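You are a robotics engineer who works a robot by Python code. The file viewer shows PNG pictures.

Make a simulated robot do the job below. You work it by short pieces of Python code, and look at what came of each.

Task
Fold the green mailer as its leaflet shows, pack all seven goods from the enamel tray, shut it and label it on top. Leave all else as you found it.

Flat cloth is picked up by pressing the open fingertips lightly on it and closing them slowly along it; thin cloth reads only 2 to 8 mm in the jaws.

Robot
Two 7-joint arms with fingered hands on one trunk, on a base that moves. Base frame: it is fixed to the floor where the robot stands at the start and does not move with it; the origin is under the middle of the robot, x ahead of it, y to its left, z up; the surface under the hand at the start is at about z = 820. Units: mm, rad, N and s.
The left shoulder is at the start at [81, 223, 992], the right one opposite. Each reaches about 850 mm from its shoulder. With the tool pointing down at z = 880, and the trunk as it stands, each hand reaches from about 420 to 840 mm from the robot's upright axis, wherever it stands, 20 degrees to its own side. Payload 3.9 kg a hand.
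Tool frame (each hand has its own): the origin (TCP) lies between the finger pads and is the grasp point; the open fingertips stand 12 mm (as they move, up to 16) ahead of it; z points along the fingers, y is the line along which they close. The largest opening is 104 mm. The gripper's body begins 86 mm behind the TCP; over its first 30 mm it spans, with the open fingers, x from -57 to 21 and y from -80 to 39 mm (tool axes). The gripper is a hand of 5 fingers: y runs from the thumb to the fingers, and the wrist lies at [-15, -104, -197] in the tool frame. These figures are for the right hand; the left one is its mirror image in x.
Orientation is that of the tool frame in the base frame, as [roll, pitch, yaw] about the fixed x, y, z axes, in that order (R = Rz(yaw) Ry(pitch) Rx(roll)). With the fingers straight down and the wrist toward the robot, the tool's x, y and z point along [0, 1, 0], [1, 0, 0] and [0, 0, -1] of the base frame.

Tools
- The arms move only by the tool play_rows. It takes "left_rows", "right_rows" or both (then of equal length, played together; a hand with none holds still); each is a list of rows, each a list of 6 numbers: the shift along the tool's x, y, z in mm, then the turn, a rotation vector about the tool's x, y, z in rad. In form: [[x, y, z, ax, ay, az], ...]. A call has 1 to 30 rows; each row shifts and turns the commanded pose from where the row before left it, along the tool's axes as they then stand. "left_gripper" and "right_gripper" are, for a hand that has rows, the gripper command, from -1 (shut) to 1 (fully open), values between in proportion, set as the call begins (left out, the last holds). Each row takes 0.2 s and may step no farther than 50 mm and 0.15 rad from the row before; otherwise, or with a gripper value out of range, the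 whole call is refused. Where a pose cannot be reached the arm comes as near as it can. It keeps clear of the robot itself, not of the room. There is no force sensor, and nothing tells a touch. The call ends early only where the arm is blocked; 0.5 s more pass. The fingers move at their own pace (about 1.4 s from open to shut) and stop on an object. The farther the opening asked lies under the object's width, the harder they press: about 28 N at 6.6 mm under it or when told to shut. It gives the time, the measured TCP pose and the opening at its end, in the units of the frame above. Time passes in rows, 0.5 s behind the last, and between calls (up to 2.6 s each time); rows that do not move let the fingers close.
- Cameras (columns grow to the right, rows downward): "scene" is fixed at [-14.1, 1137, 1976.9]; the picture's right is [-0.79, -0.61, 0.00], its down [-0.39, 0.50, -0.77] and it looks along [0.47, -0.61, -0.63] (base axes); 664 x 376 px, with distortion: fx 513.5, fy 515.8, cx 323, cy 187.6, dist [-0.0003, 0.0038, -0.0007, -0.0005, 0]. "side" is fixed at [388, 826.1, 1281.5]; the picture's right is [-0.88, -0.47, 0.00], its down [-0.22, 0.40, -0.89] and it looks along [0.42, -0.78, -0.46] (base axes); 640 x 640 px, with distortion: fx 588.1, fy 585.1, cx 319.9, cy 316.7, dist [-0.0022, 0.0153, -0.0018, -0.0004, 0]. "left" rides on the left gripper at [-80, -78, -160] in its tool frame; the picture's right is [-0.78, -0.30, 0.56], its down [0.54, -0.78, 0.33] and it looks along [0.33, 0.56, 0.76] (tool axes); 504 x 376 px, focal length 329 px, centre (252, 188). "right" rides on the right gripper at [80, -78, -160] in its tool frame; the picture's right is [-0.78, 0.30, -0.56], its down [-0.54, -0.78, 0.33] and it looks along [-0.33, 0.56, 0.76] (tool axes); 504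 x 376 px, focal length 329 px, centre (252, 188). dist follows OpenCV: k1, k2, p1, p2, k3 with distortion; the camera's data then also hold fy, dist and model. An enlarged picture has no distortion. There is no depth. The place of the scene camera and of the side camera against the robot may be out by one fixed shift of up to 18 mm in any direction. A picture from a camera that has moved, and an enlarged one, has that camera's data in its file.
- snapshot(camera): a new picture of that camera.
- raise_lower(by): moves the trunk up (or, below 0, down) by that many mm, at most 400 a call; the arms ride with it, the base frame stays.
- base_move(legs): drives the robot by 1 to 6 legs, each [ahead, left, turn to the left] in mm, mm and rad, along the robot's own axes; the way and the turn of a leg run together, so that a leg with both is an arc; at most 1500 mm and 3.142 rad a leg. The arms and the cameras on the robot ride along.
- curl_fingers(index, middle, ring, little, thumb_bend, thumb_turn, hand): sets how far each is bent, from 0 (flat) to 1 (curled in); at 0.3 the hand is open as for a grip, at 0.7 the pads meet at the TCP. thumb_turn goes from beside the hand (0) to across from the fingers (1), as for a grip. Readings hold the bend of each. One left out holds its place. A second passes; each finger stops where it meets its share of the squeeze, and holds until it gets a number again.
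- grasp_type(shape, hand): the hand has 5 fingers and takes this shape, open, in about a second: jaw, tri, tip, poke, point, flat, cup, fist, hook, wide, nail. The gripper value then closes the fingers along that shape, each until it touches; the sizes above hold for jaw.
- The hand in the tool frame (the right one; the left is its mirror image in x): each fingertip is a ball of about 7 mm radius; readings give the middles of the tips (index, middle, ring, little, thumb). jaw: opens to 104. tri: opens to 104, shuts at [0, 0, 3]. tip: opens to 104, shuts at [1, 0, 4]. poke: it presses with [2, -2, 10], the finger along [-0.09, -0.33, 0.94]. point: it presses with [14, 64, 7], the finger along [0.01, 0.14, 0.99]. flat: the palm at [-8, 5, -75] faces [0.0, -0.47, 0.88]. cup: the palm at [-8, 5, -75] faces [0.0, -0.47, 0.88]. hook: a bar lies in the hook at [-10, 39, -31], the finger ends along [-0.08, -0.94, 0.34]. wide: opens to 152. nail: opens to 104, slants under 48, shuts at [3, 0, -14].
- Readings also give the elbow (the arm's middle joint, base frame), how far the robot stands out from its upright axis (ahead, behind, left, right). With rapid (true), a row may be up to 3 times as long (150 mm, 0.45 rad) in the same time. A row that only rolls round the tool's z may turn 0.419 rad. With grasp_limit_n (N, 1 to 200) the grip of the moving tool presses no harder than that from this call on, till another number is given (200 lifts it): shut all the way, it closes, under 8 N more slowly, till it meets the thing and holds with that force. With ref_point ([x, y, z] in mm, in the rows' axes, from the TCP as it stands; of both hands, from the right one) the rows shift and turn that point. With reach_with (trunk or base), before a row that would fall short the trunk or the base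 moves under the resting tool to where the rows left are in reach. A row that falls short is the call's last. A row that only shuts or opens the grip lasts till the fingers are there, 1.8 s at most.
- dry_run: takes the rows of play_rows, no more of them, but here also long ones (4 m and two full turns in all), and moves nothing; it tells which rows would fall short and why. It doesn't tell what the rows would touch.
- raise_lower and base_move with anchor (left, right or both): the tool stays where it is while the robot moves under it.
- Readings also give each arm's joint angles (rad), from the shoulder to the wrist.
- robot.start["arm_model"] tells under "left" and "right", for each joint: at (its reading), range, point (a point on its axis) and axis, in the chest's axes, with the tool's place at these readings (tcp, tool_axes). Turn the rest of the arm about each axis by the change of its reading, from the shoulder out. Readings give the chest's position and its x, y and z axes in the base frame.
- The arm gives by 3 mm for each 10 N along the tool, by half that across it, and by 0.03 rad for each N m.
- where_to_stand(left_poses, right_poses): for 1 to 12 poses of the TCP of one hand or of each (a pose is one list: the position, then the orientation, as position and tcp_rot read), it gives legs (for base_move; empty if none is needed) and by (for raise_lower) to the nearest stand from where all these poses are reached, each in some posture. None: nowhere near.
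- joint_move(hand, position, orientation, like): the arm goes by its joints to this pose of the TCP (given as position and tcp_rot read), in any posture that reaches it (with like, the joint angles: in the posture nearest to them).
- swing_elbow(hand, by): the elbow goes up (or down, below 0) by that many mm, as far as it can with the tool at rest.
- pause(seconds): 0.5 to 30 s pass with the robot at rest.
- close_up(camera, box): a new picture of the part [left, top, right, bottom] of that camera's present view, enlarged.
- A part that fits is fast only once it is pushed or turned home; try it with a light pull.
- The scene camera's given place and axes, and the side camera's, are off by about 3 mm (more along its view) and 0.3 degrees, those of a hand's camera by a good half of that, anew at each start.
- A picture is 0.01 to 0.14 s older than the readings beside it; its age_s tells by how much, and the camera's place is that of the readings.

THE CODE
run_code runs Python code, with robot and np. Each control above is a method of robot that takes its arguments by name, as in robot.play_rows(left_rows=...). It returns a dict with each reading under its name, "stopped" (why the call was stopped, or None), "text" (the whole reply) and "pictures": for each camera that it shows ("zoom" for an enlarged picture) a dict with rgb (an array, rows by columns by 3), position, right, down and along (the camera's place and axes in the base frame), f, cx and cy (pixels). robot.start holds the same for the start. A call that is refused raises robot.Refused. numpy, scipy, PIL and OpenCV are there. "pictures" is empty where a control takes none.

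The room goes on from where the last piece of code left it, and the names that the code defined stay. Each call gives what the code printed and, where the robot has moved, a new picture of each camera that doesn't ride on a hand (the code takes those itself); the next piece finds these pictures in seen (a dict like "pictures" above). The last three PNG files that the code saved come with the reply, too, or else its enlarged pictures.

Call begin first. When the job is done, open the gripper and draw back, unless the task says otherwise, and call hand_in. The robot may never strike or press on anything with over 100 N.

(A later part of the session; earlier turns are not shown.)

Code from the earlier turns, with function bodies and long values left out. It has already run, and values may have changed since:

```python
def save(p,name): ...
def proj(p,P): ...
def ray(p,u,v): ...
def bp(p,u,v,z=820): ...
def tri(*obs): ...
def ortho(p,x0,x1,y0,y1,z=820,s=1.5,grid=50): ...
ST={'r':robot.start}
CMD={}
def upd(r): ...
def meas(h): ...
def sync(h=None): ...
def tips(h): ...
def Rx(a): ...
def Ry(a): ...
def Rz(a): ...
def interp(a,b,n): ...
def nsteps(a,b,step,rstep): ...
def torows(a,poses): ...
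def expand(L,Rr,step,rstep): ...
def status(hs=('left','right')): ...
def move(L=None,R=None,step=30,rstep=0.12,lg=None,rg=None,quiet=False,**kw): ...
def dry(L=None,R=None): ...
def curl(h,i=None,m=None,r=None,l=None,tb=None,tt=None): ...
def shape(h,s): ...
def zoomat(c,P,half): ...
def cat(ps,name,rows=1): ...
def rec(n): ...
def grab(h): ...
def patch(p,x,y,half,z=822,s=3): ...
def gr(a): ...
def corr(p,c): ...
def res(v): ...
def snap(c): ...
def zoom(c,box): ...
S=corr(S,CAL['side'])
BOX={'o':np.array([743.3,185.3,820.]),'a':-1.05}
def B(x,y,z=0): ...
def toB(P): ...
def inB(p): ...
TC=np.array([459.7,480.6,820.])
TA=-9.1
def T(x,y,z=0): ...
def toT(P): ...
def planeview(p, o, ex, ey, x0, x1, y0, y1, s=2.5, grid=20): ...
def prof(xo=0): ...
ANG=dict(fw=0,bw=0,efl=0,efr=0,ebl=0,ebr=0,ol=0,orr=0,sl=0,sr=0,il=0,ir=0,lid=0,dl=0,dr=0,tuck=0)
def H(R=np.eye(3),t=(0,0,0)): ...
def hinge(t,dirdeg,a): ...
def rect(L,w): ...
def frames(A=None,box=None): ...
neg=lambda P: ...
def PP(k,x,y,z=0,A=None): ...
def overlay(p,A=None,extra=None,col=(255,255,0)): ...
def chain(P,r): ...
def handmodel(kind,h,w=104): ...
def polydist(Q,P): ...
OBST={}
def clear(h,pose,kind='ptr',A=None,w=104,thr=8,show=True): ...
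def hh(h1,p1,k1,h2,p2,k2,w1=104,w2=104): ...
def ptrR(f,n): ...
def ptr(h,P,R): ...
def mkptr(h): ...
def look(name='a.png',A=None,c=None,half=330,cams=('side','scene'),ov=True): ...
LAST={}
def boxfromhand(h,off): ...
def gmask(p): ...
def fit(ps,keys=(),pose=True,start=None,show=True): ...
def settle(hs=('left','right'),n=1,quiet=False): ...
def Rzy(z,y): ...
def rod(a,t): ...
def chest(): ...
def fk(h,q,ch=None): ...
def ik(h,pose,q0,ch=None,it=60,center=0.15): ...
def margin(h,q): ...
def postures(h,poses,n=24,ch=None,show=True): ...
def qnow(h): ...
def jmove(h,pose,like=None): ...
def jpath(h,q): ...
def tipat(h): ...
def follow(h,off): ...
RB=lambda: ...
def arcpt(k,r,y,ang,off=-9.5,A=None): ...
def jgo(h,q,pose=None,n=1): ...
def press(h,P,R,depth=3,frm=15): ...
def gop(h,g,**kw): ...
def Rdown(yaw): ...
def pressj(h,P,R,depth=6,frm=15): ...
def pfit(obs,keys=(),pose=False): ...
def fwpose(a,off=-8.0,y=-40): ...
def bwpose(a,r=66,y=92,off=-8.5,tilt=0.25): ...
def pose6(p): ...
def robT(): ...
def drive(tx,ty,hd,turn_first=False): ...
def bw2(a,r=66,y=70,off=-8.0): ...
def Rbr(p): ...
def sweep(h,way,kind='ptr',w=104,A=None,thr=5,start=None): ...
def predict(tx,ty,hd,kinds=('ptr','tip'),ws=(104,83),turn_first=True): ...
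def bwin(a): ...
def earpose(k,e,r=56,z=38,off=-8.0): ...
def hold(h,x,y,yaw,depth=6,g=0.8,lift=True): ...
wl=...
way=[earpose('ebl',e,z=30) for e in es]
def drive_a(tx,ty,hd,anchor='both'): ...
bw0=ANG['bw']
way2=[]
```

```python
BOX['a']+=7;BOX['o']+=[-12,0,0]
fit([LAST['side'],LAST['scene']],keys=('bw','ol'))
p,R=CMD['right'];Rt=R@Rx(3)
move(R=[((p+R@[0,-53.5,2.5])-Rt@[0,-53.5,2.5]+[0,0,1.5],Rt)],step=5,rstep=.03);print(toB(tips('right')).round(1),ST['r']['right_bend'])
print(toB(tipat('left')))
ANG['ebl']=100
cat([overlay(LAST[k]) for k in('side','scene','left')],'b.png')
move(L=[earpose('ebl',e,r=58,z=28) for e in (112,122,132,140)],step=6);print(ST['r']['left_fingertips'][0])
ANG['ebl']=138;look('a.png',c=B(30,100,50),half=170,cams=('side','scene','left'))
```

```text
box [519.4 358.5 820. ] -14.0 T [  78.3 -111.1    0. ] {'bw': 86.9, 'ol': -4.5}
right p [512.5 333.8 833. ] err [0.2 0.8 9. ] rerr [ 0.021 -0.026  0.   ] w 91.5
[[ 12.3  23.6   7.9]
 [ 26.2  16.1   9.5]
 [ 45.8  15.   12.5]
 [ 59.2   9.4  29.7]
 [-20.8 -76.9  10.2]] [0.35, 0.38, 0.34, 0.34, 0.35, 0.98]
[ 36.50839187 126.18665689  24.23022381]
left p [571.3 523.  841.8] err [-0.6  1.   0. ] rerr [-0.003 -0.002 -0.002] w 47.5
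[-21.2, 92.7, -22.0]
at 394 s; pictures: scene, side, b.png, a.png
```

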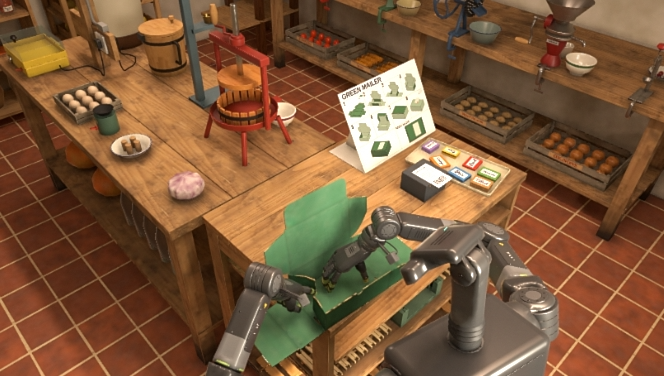

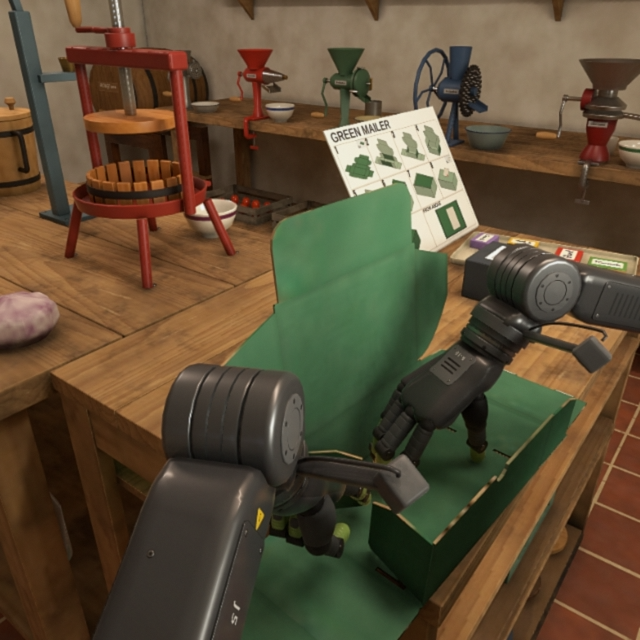

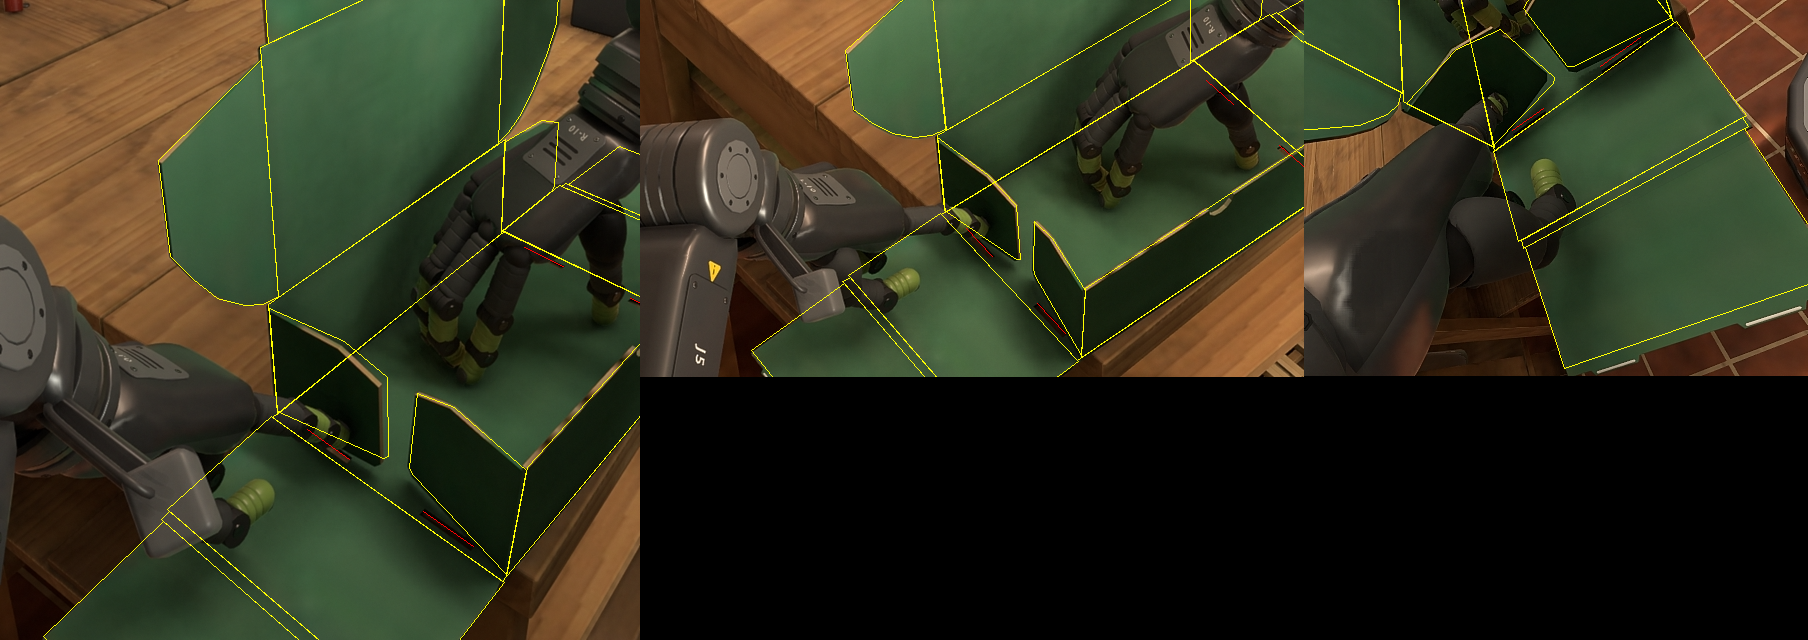

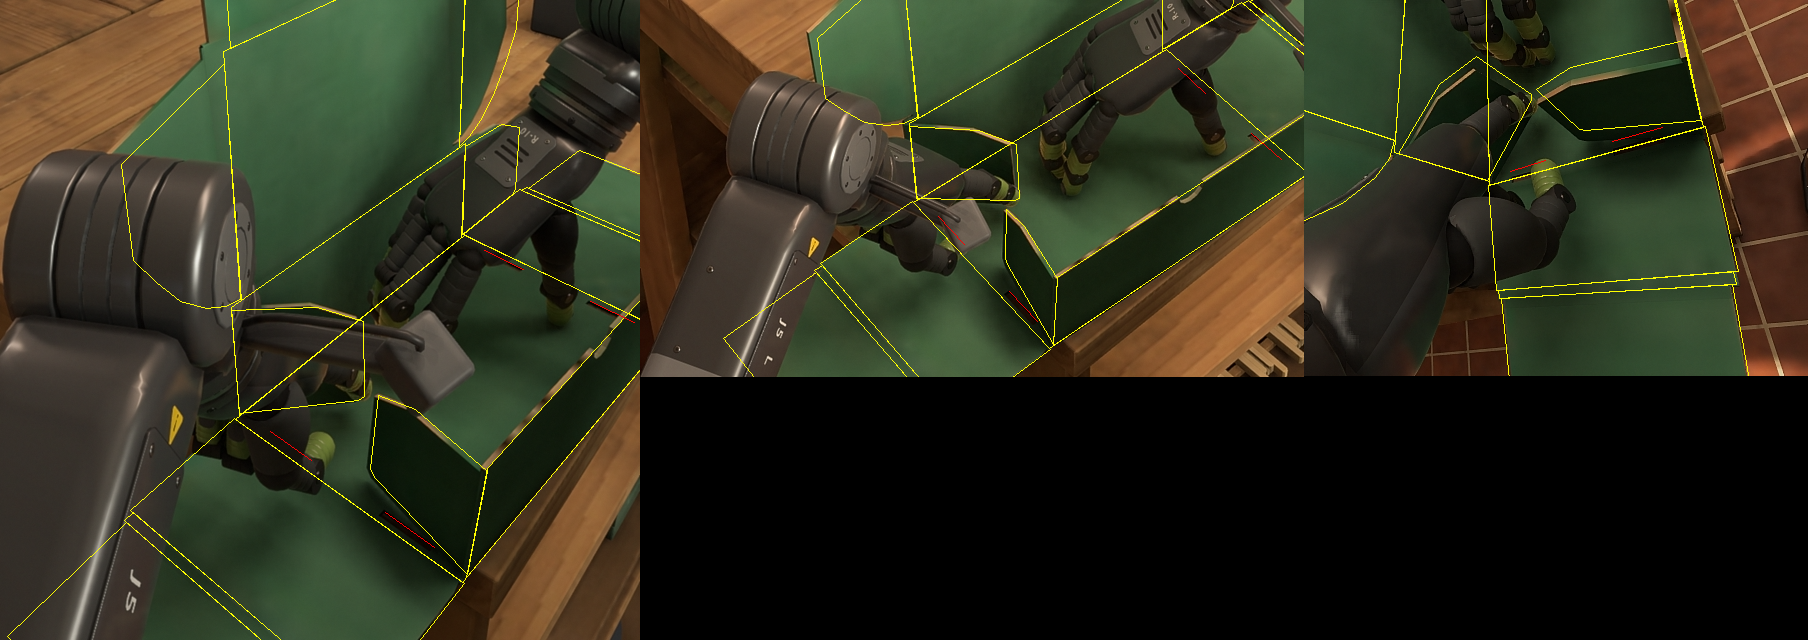

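```python
p,R=CMD['left']
move(L=[(p+RB()@[-6,30,4],R),(p+RB()@[-15,70,15],R)],step=7)
move(L=[(p+RB()@[-40,130,50],R)])
ANG['ebl']=92;ANG['ol']=-3
look('a.png',c=B(0,40,50),half=220,cams=('side','scene','left'));fit([LAST['side'],LAST['scene']],keys=('bw','ol'))
cat([overlay(LAST[k]) for k in('side','scene','left')],'a.png')
```

```text
left p [572.6 593.2 855.4] err [-1.7 -0.3 -1.4] rerr [-0.001 -0.002 -0.   ] w 50.9
left p [562.5 660.8 891.8] err [-2.1  3.   0. ] rerr [-0.002 -0.004 -0.001] w 50.9
box [521.1 358.6 820. ] -13.9 T [  79.9 -110.7    0. ] {'bw': 84.5, 'ol': -6.6}
at 398 s; pictures: scene, side, a.png
```

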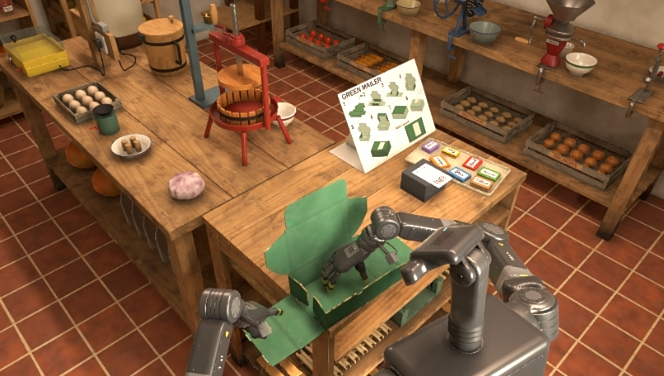

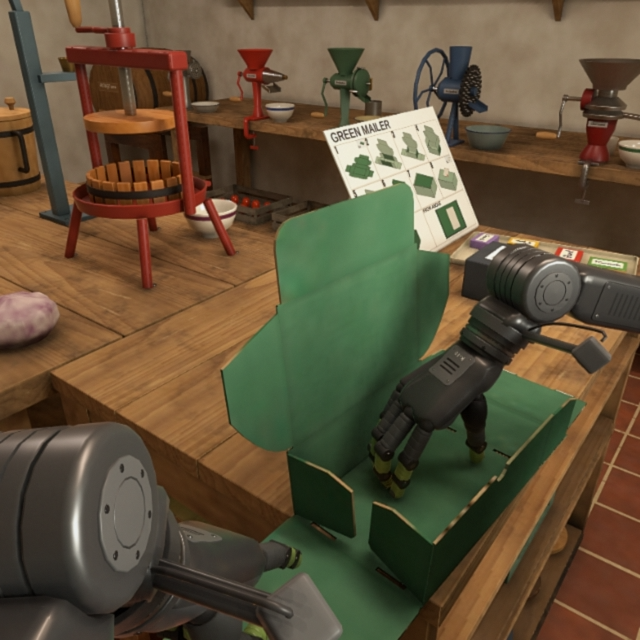

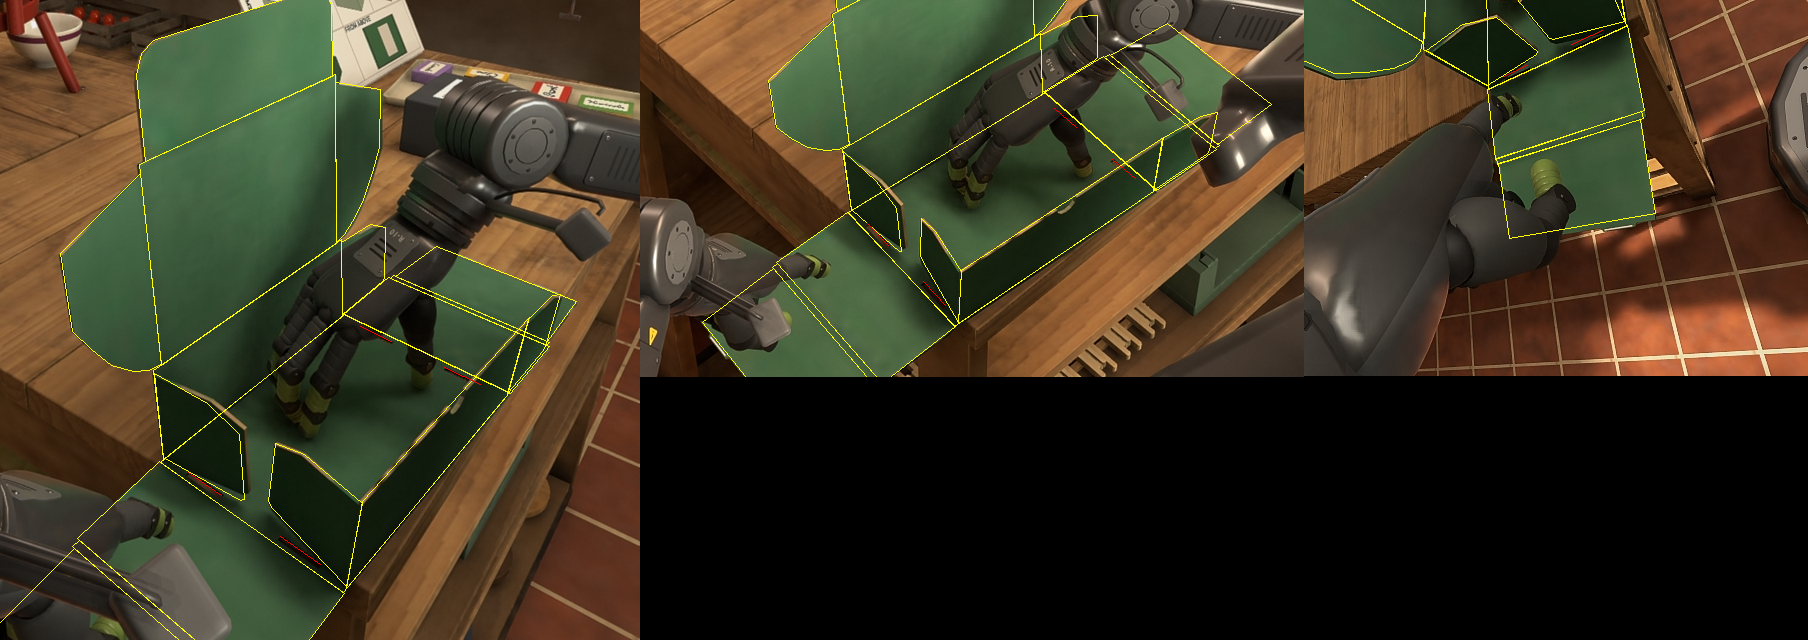

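```python
wr=[(B(-8,-45,60),Rdown(75)),(B(-15,-50,125),Rdown(75)),(B(-150,-200,150),Rdown(50))]
sweep('right',wr,'jaw',93,thr=8)
wl=[ptr('left',B(-40,270,160),RB()@ptrR([0.25,-.75,-.6],[0,0,1]))]
move(R=wr[:1],step=15);move(L=wl,R=wr[1:])
if predict(-405,-105,-1,('ptr','jaw'),(104,93)): drive(-405,-105,-1,True)
mkptr('right')
D1=zoom('side',[440,200,640,330]);D2=zoom('scene',[390,125,520,205]);cat([D1,D2],'a.png')
```

```text
sweep right {('fist', 'base'): (1, 0), ('index', 'base'): (1, 0), ('fist', 'table'): (3, 0), ('index', 'table'): (3, 0), ('thumb', 'base'): (5, 0), ('thumb', 'table'): (7, 0)}
right p [503.8 315.6 881.2] err [ 1.2 -1.2  1.2] rerr [-0.006 -0.005 -0.003] w 94.1
left p [551.5 729.9 955.1] err [-0.   3.3 -0.5] rerr [-0.002  0.001 -0.001] w 50.9
right p [326.1 201.7 969.7] err [-1.5  1.3 -0.3] rerr [-0.006 -0.001 -0.006] w 94.1
sweep left {}
left ends [-136.  354.  136.]
sweep right {}
right ends [-103. -217.  150.]
drive None (array([-404.08645628, -104.32255679]), np.float64(-1.0986487533286535))
right [ 11.5  95.6 -24.2] [0.0, 1.0, 1.0, 1.0, 0.99, 0.87]
at 409 s; pictures: scene, side, a.png
```

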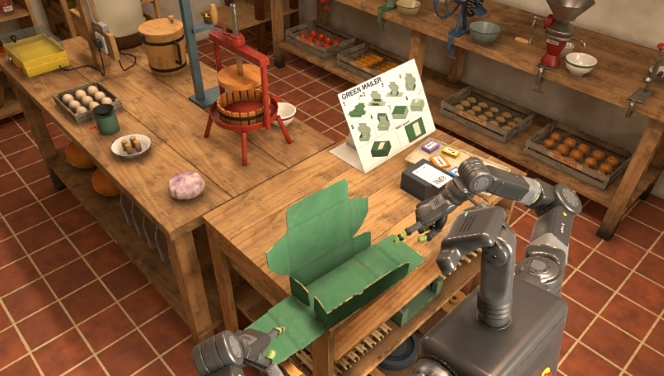

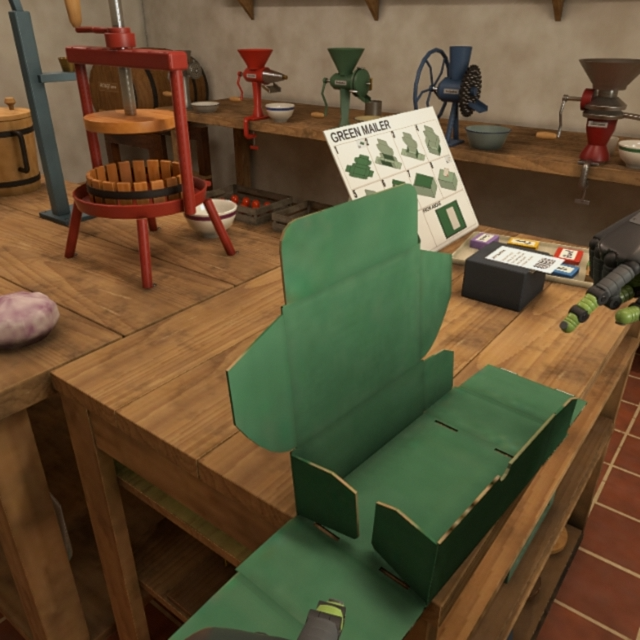

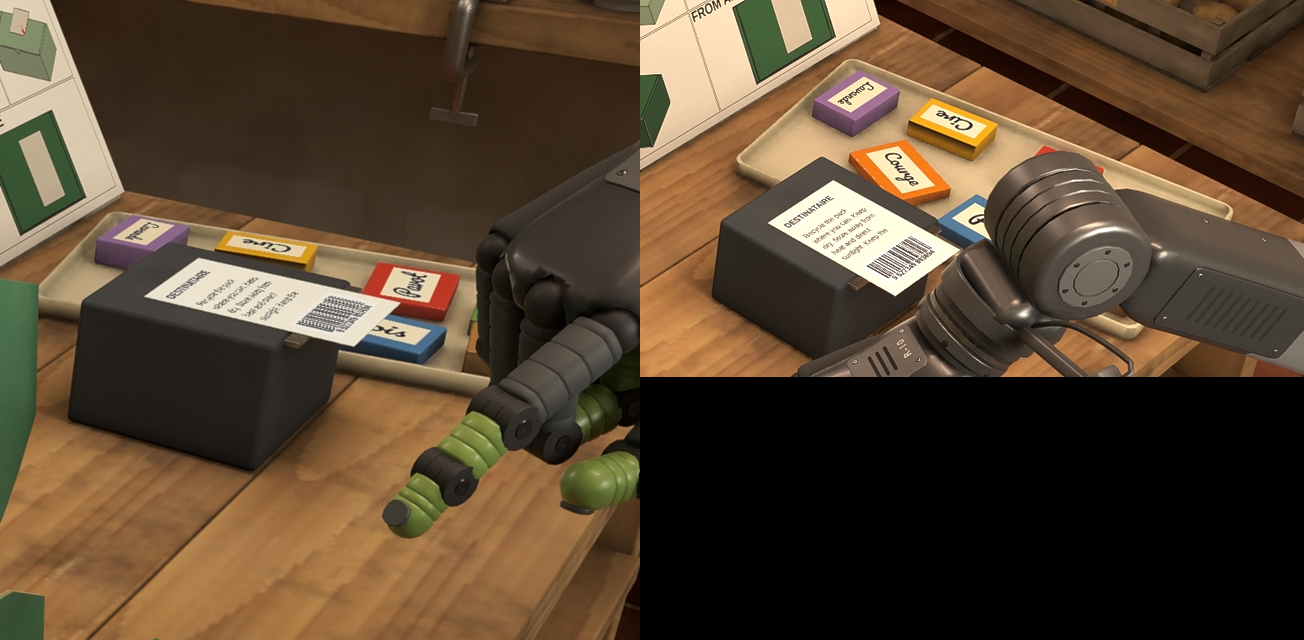

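```python
LAB=[]
for a,b in [((144,296),(128,218)),((200,258),(192,181)),((400,306),(319,250)),((353,346),(256,296))]:
    X,e=tri((D1,*a),(D2,*b));LAB.append(X);print(X.round(1),toT(X).round(1),e)
for a in[(68,423),(255,471),(332,396)]:print('foot',toT(bp(D1,*a,z=818.5)).round())
print('leaflet',[toT(bp(S,*a,z=819)).round() for a in[(308,260),(386,281),(480,226)]])
OBST['disp']=(TC,TA,(120,-700,0),(275,-585,75));OBST['leaflet']=(TC,TA,(380,-960,0),(600,-570,260))
look('a.png',c=B(0,0,50),half=240,cams=('side','scene'));fit([LAST['side'],LAST['scene']],keys=('bw',))
cat([overlay(LAST[k]) for k in('side','scene')],'a.png')
shape('left','jaw');gop('left',0.8)
wl=[(B(-30,150,150),Rdown(-60)),(B(-10,30,130),Rdown(-75)),(B(-10,28,40),Rdown(-75)),(B(-10,28,13),Rdown(-75))]
sweep('left',wl,'jaw',93,thr=12);dry(L=wl)
for k,A0 in(('efr',{}),('ebr',{'efr':95})):
    for e in(0,30,60,90,120,140): print(k,e,hh('right',earpose(k,e,z=32),'ptr','left',wl[-1],'jaw',w2=93),end='');clear('right',earpose(k,e,z=32),A=dict(A0,**{k:e}),thr=8)
dry(R=[earpose(k,e,z=32) for k in('efr','ebr') for e in(0,50,100,140)]);print(qnow('right'))
```

```text
[ 595.9 -164.6  891. ] [ 236.6 -615.5   71. ] [0.8, 0.8]
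[ 580.1 -229.6  894. ] [ 231.2 -682.2   74. ] [0.1, 0.1]
[ 469.5 -216.3  890.3] [ 119.9 -686.6   70.3] [0.3, 0.3]
[ 481.4 -141.4  891.6] [ 119.8 -610.7   71.6] [0.8, 0.8]
foot [ 258. -585.   -1.]
foot [ 153. -590.   -1.]
foot [ 152. -711.   -1.]
leaflet [array([ 590., -560.,   -1.]), array([ 404., -565.,   -1.]), array([ 397., -982.,   -1.])]
box [519.7 357.2 820. ] -13.6 T [  78.8 -112.3    0. ] {'bw': 85.4}
sweep left {('fist', 'base'): (0, 3), ('index', 'base'): (0, 3), ('thumb', 'base'): (1, 3), ('fist', 'table'): (2, 3), ('index', 'table'): (2, 3), ('thumb', 'table'): (3, 3)}
every row is in reach
left fingertips at the last pose, as now bent (base frame): [[511.0, 334.0, 827.0], [528.0, 334.0, 827.0], [544.0, 335.0, 831.0], [560.0, 336.0, 848.0], [515.0, 442.0, 828.0]]
efr 0 150    right [(0, 'index', 'efr')]
efr 30 134    right [(0, 'index', 'efr')]
efr 60 110    right [(-1, 'index', 'efr')]
efr 90 81    right [(-1, 'index', 'efr')]
efr 120 54    right [(-1, 'index', 'efr')]
efr 140 45    right [(-1, 'index', 'efr')]
ebr 0 145    right [(-1, 'index', 'ebr'), (6, 'thumb', 'table')]
ebr 30 133    right [(-1, 'index', 'ebr')]
ebr 60 111    right [(-1, 'index', 'ebr')]
ebr 90 82    right [(-1, 'index', 'ebr')]
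ebr 120 54    right [(-1, 'index', 'ebr')]
ebr 140 41    right [(-1, 'index', 'ebr')]
every row is in reach
right fingertips at the last pose, as now bent (base frame): [[539.0, 276.0, 857.0], [500.0, 184.0, 905.0], [513.0, 174.0, 910.0], [523.0, 167.0, 915.0], [497.0, 227.0, 869.0]]
[ 1.491  1.265 -0.773  2.281  1.862 -1.388  0.033]
at 411 s; pictures: scene, side, a.png
```

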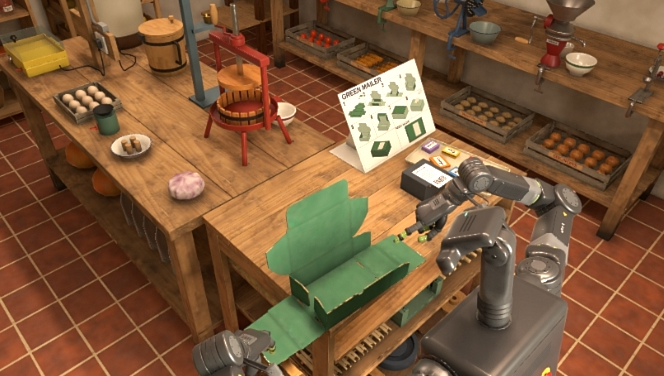

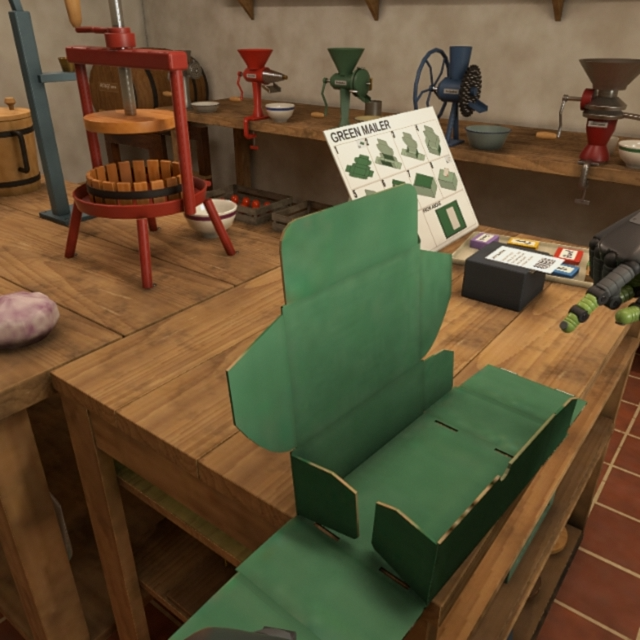

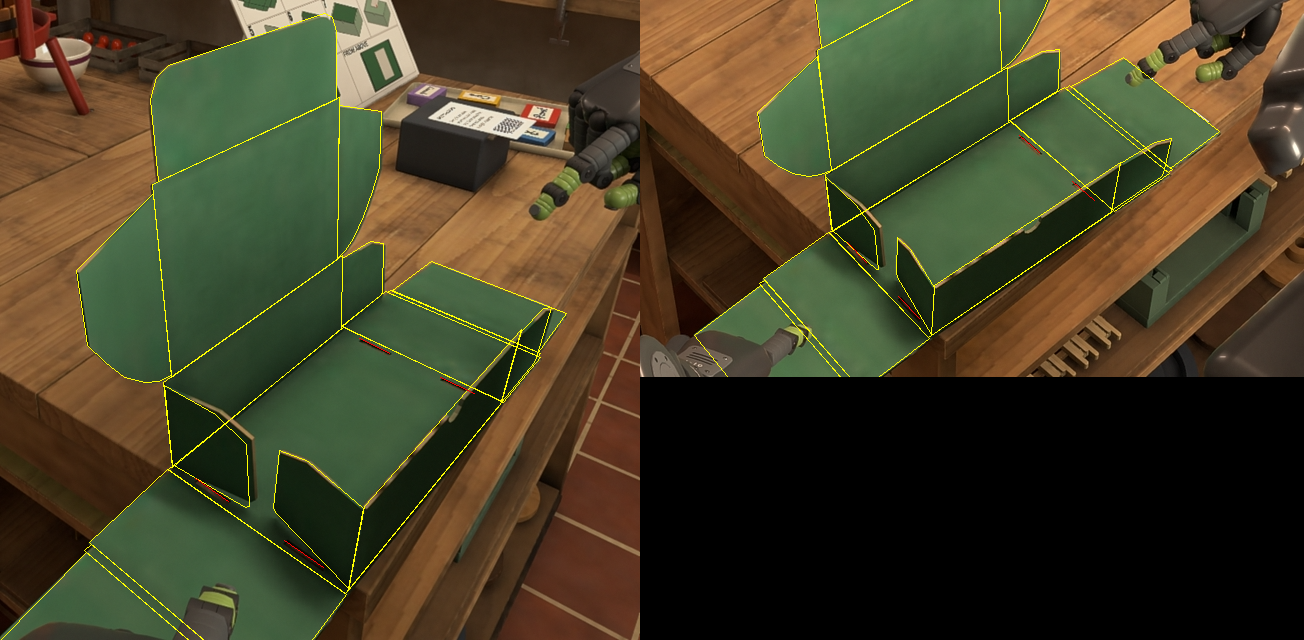

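```python
ANG['ebl']=96
def hold(h,x,y,yaw,depth=7,tilt=1.0):
    Rh=Rdown(yaw)@Rx(tilt);Ph=B(x,y,13.3);pressj(h,Ph,Rh,depth,20);print(ST['r'][h+'_bend'])
move(L=wl[:3]);hold('left',-10,28,-75)
wr=[ptr('right',B(-120,-200,70),earpose('efr',0)[1]),earpose('efr',0,z=32,off=-20)]
sweep('right',wr,thr=8)
move(R=wr);settle('right')
move(R=[earpose('efr',e,r=58,z=30) for e in (0,20,40,60,80,100)],step=8)
ANG['efr']=100;look('a.png',c=B(-20,-80,40),half=170,cams=('side','scene','right'))
```

```text
left p [515.6 386.  858.1] err [-1.  -0.8 -1.9] rerr [ 0.005  0.003 -0.001] w 92.3
left p [517.  385.8 834.1] err [ 0.4 -1.   7.8] rerr [-0.018 -0.005 -0.   ] w 90.9
tips [[-1.0, -26.4, 10.6], [14.4, -21.0, 10.7], [30.4, -17.7, 14.0], [46.8, -12.8, 31.1], [-24.2, 80.2, 10.9]]
[0.34, 0.35, 0.34, 0.36, 0.35, 0.98]
sweep right {}
right p [339.7 137.5 803.9] err [-2.1  0.3 -2.5] rerr [-0.001  0.003  0.001] w 50.7
right p [343.8 137.2 807.4] err [ 2. -0.  1.] rerr [ 0.006 -0.003  0.001] w 50.7
right p [459.6 158.  835.9] err [3.4 0.5 3.8] rerr [ 0.002 -0.004 -0.005] w 42.9
at 427 s; pictures: scene, side, a.png
```

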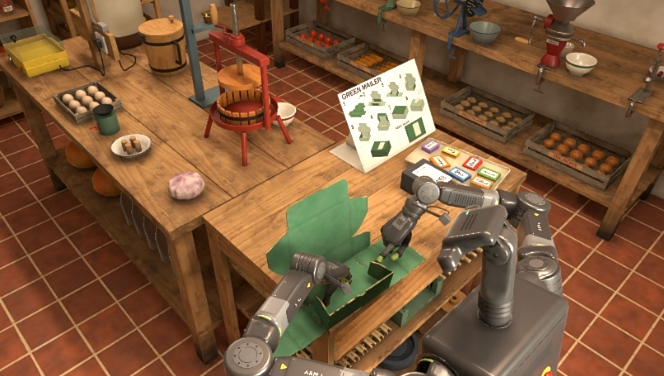

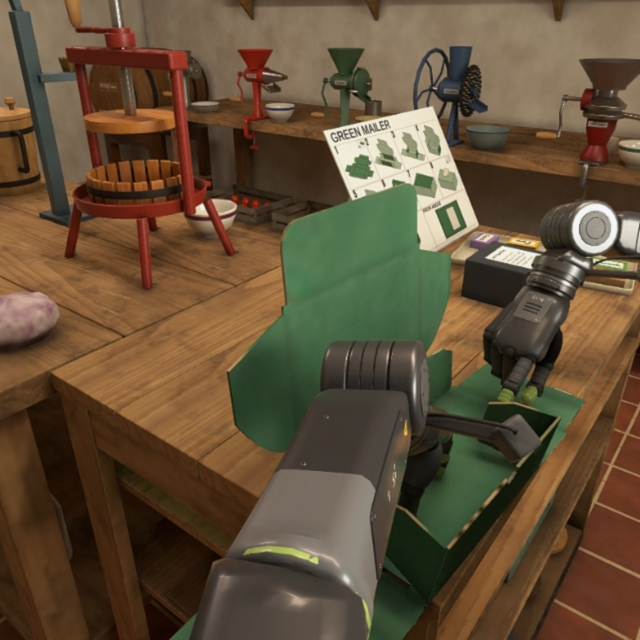

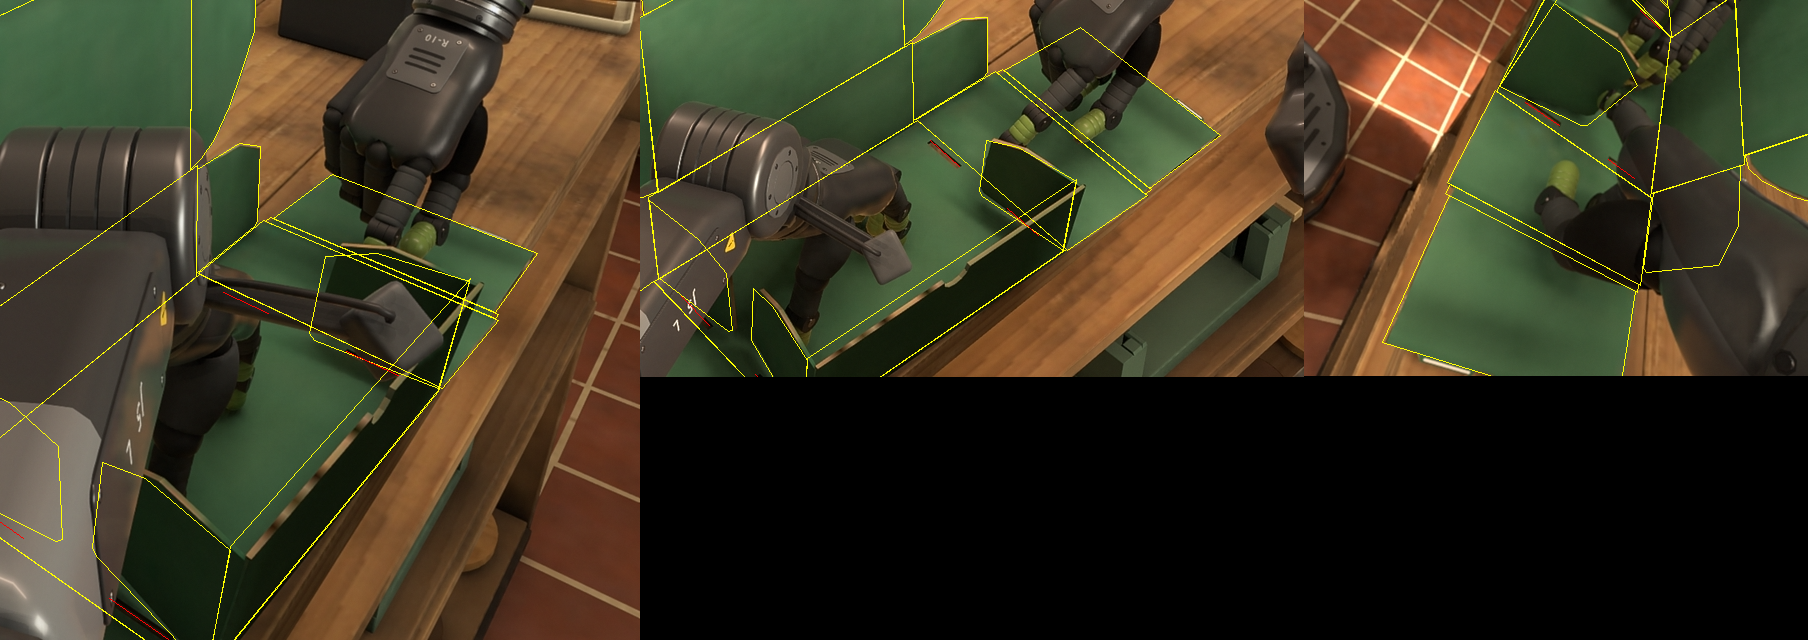

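```python
ANG['fw']=80
move(R=[earpose('efr',e,r=54,z=z) for e,z in ((108,26),(118,24),(128,22),(138,20))],step=6)
ANG['efr']=135;look('a.png',c=B(-20,-80,40),half=170,cams=('side','scene','right'))
p,R=CMD['right']
move(R=[(p+RB()@[12,-30,2],R),(p+RB()@[20,-70,12],R)],step=7)
ANG['efr']=95;look('b.png',c=B(-20,-80,40),half=170,cams=('side','scene','right'))
```

```text
right p [473.8 191.7 842. ] err [2.8 1.3 3.3] rerr [-0.003 -0.002 -0.003] w 51.5
right p [477.6 119.5 853.2] err [3.7 1.8 2.5] rerr [-0.001 -0.003 -0.003] w 50.5
at 433 s; pictures: scene, side, a.png, b.png
```

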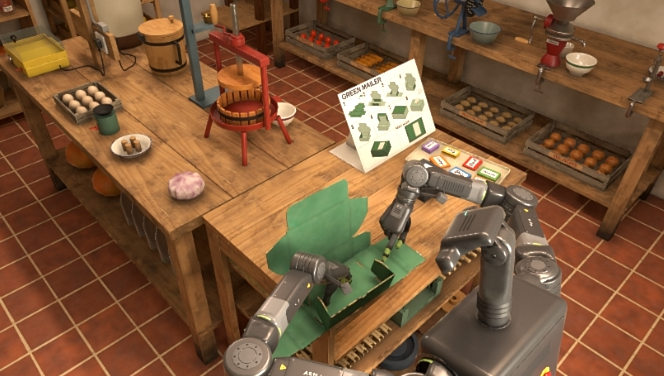

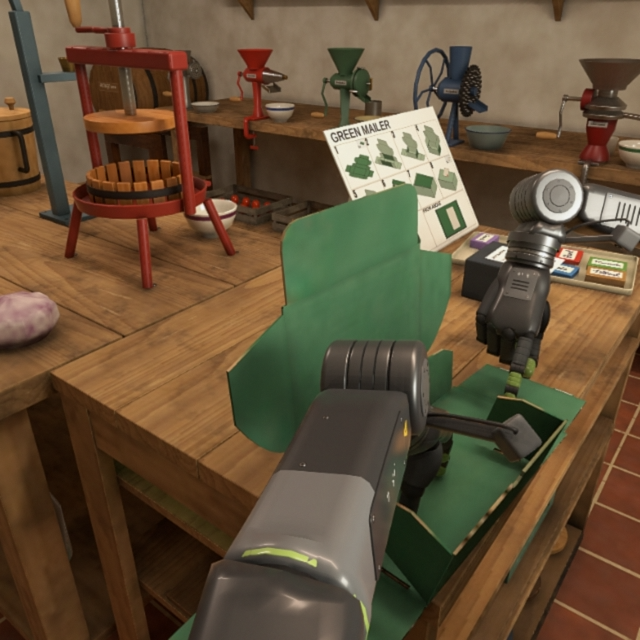

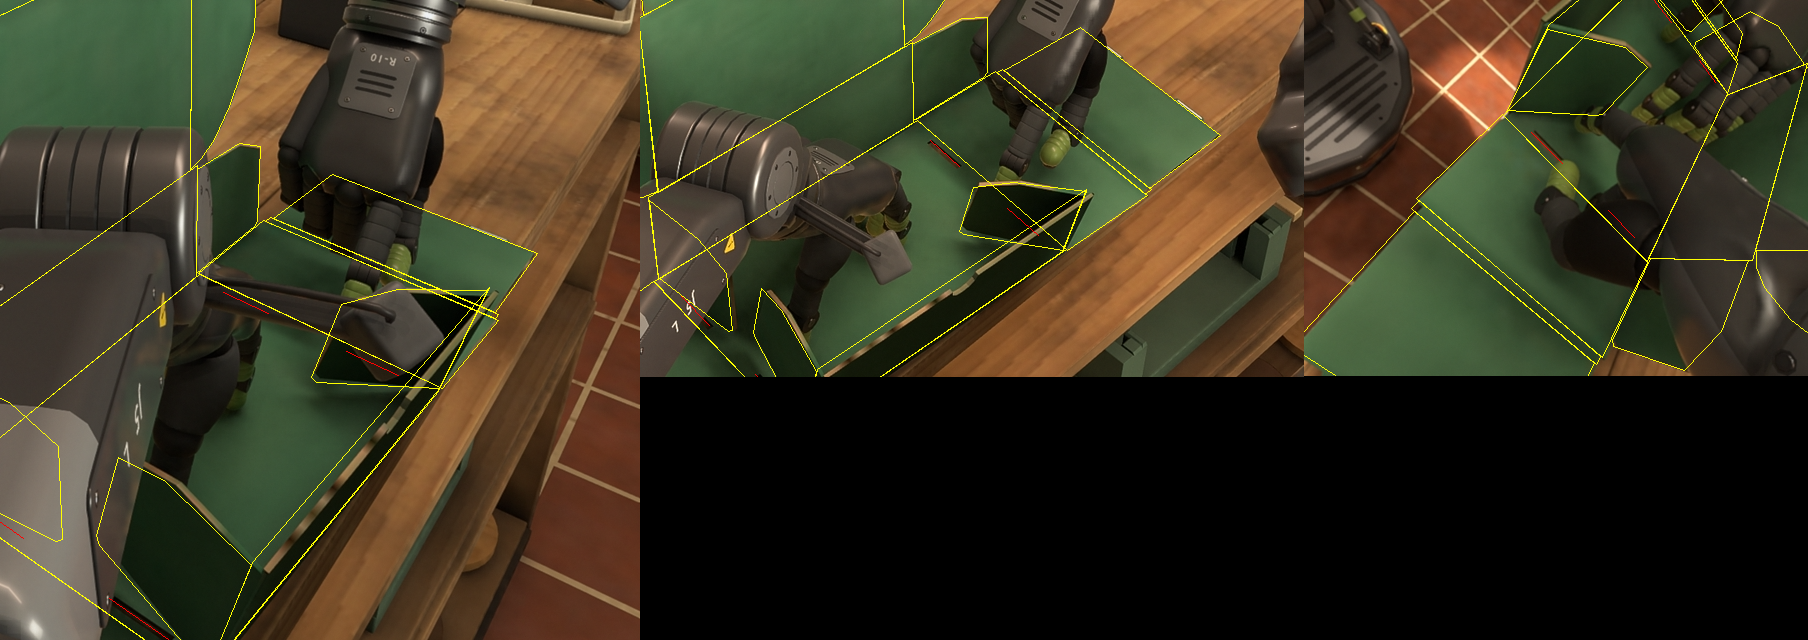

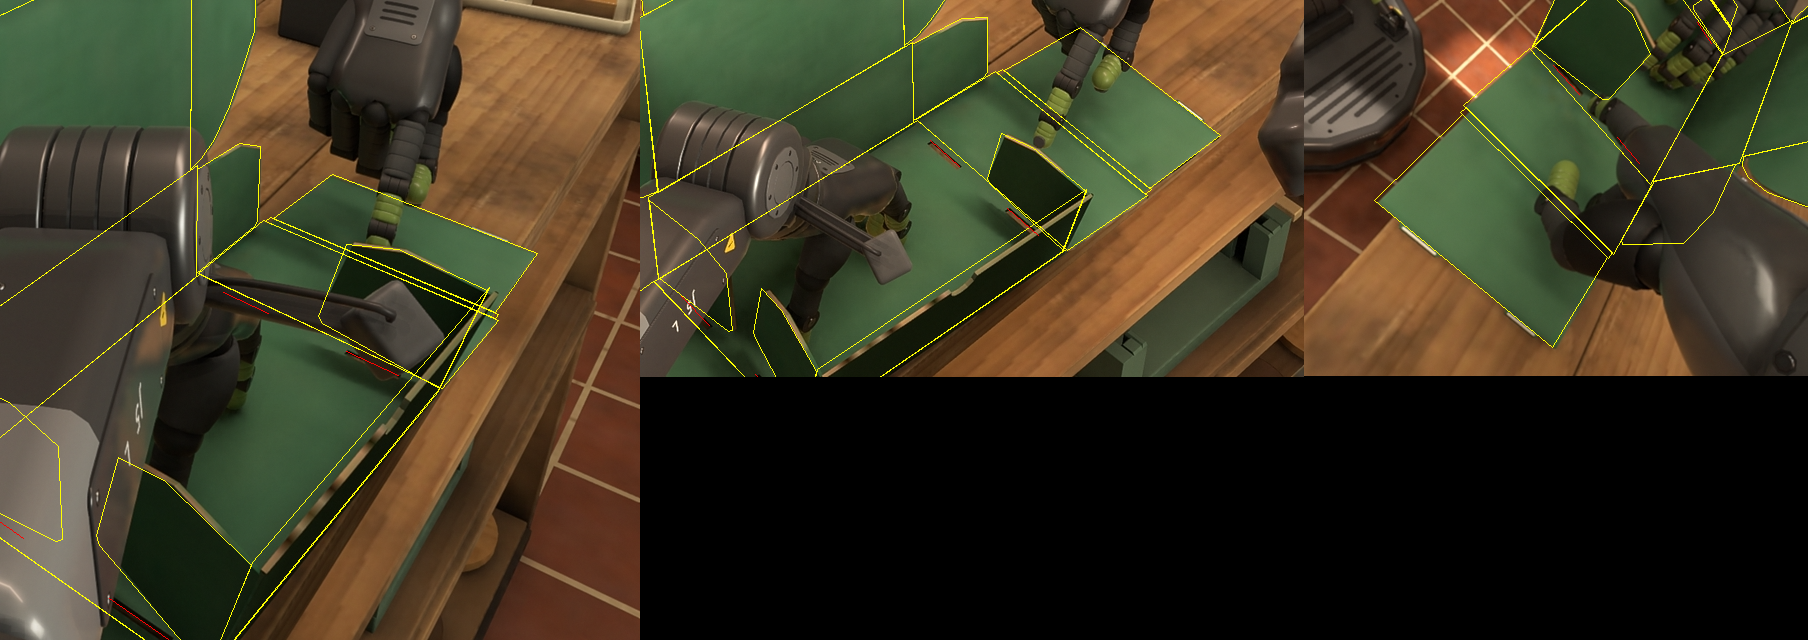

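```python
ANG['fw']=76
Re=earpose('ebr',0)[1]
wr=[ptr('right',B(20,-225,60),Re),ptr('right',B(100,-215,45),Re),earpose('ebr',0,z=36,off=-18)]
sweep('right',wr,thr=8)
move(R=wr);settle('right')
way=[]
for e,b in((0,86),(15,90),(30,91),(50,91),(70,91),(90,90),(100,89)):
    ANG['bw']=b;way.append(earpose('ebr',e,r=56,z=34 if e<40 else 30))
move(R=way,step=8)
ANG['ebr']=100;look('a.png',c=B(20,-80,40),half=170,cams=('side','scene','right'))
```

```text
sweep right {}
right p [572.4  81.5 809.7] err [2.2 0.2 1.5] rerr [ 0.001 -0.004  0.001] w 50.5
right p [570.7  83.4 809.2] err [0.5 2.1 1. ] rerr [ 0.002 -0.005  0.001] w 50.5
right p [487.1 151.1 831.6] err [-0.6  1.6  1.7] rerr [ 0.005  0.004 -0.   ] w 48.3
at 441 s; pictures: scene, side, a.png
```

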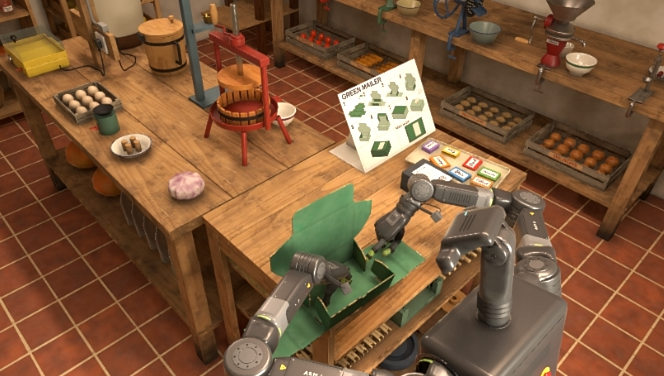

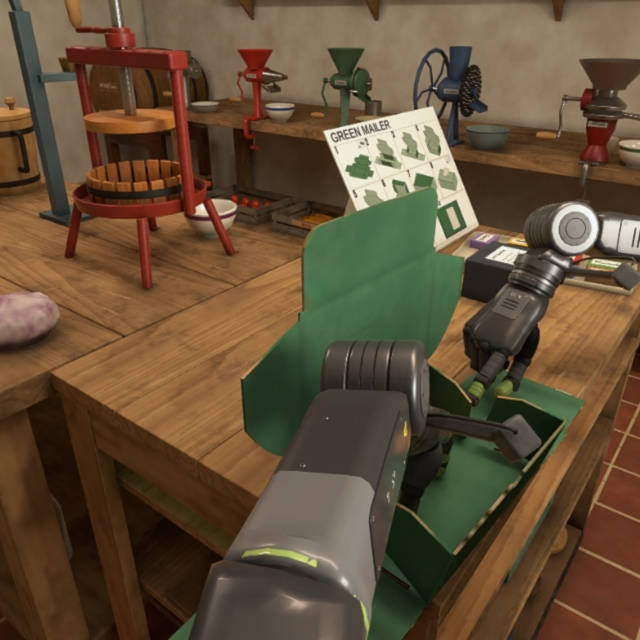

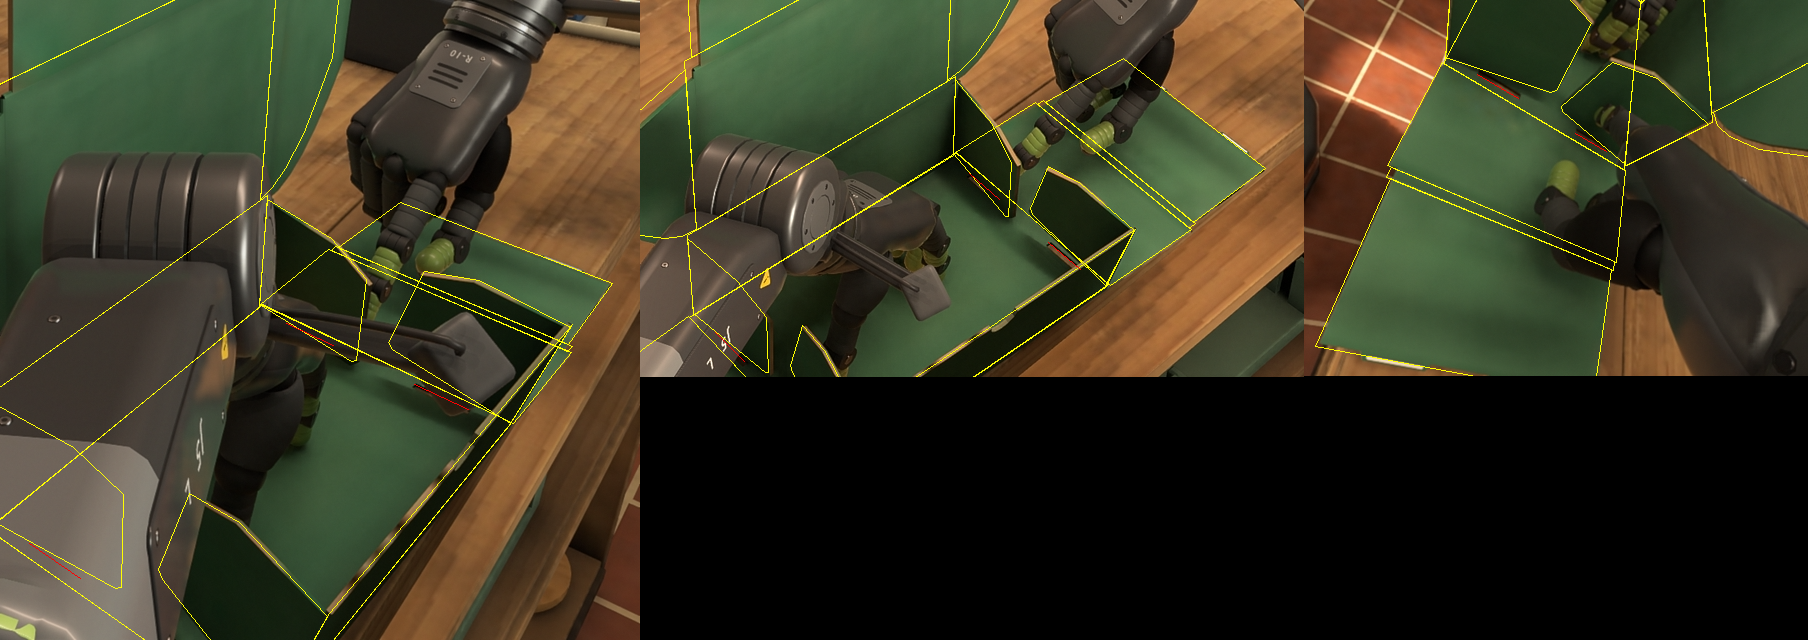

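```python
move(R=[earpose('ebr',e,r=56,z=z) for e,z in ((110,26),(120,24),(130,22),(137,22))],step=6)
ANG['ebr']=135;look('a.png',c=B(20,-80,40),half=170,cams=('side','scene','right'))
p,R=CMD['right']
move(R=[(p+RB()@[-4,-30,2],R),(p+RB()@[-8,-75,12],R)],step=7)
ANG['ebr']=95
Rl=RB()@ptrR([0.3,0.88,-0.36],[0,0,1])
wr=[ptr('right',B(-30,-185,55),Rl),ptr('right',B(-120,-170,60),Rl),ptr('right',arcpt('fw',60,90,65,-9),Rl)]
sweep('right',wr,thr=8);d=dry(R=wr)
if 'every row' in d['text']:
    move(R=wr);move(R=[ptr('right',arcpt('fw',60,90,a,-8),Rl) for a in(78,86,93)],step=5)
    move(R=[ptr('right',B(-110,-95,60),Rl),ptr('right',B(-115,-200,70),Rl)],step=10)
ANG['fw']=89;look('b.png',c=B(0,-40,40),half=200,cams=('side','scene','right'))
```

```text
right p [489.2 185.5 835.3] err [0.5 1.  1.3] rerr [-0.001  0.002 -0.007] w 47.8
right p [464.3 112.8 846.4] err [ 1.  -0.7  0.4] rerr [ 0.     0.001 -0.007] w 49.8
sweep right {}
every row is in reach
right fingertips at the last pose, as now bent (base frame): [[393.0, 297.0, 873.0], [351.0, 194.0, 877.0], [362.0, 183.0, 881.0], [372.0, 175.0, 886.0], [353.0, 247.0, 858.0]]
right p [355.1 218.9 824.6] err [0.1 1.4 2.2] rerr [ 0.001  0.004 -0.004] w 49.8
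right p [381.3 212.1 833.1] err [-1.5  1.4  0.9] rerr [0.    0.005 0.001] w 51.6
right p [325.4 113.3 843.6] err [0.7 1.7 2.8] rerr [ 0.003  0.003 -0.003] w 50.0
at 454 s; pictures: scene, side, a.png, b.png
```

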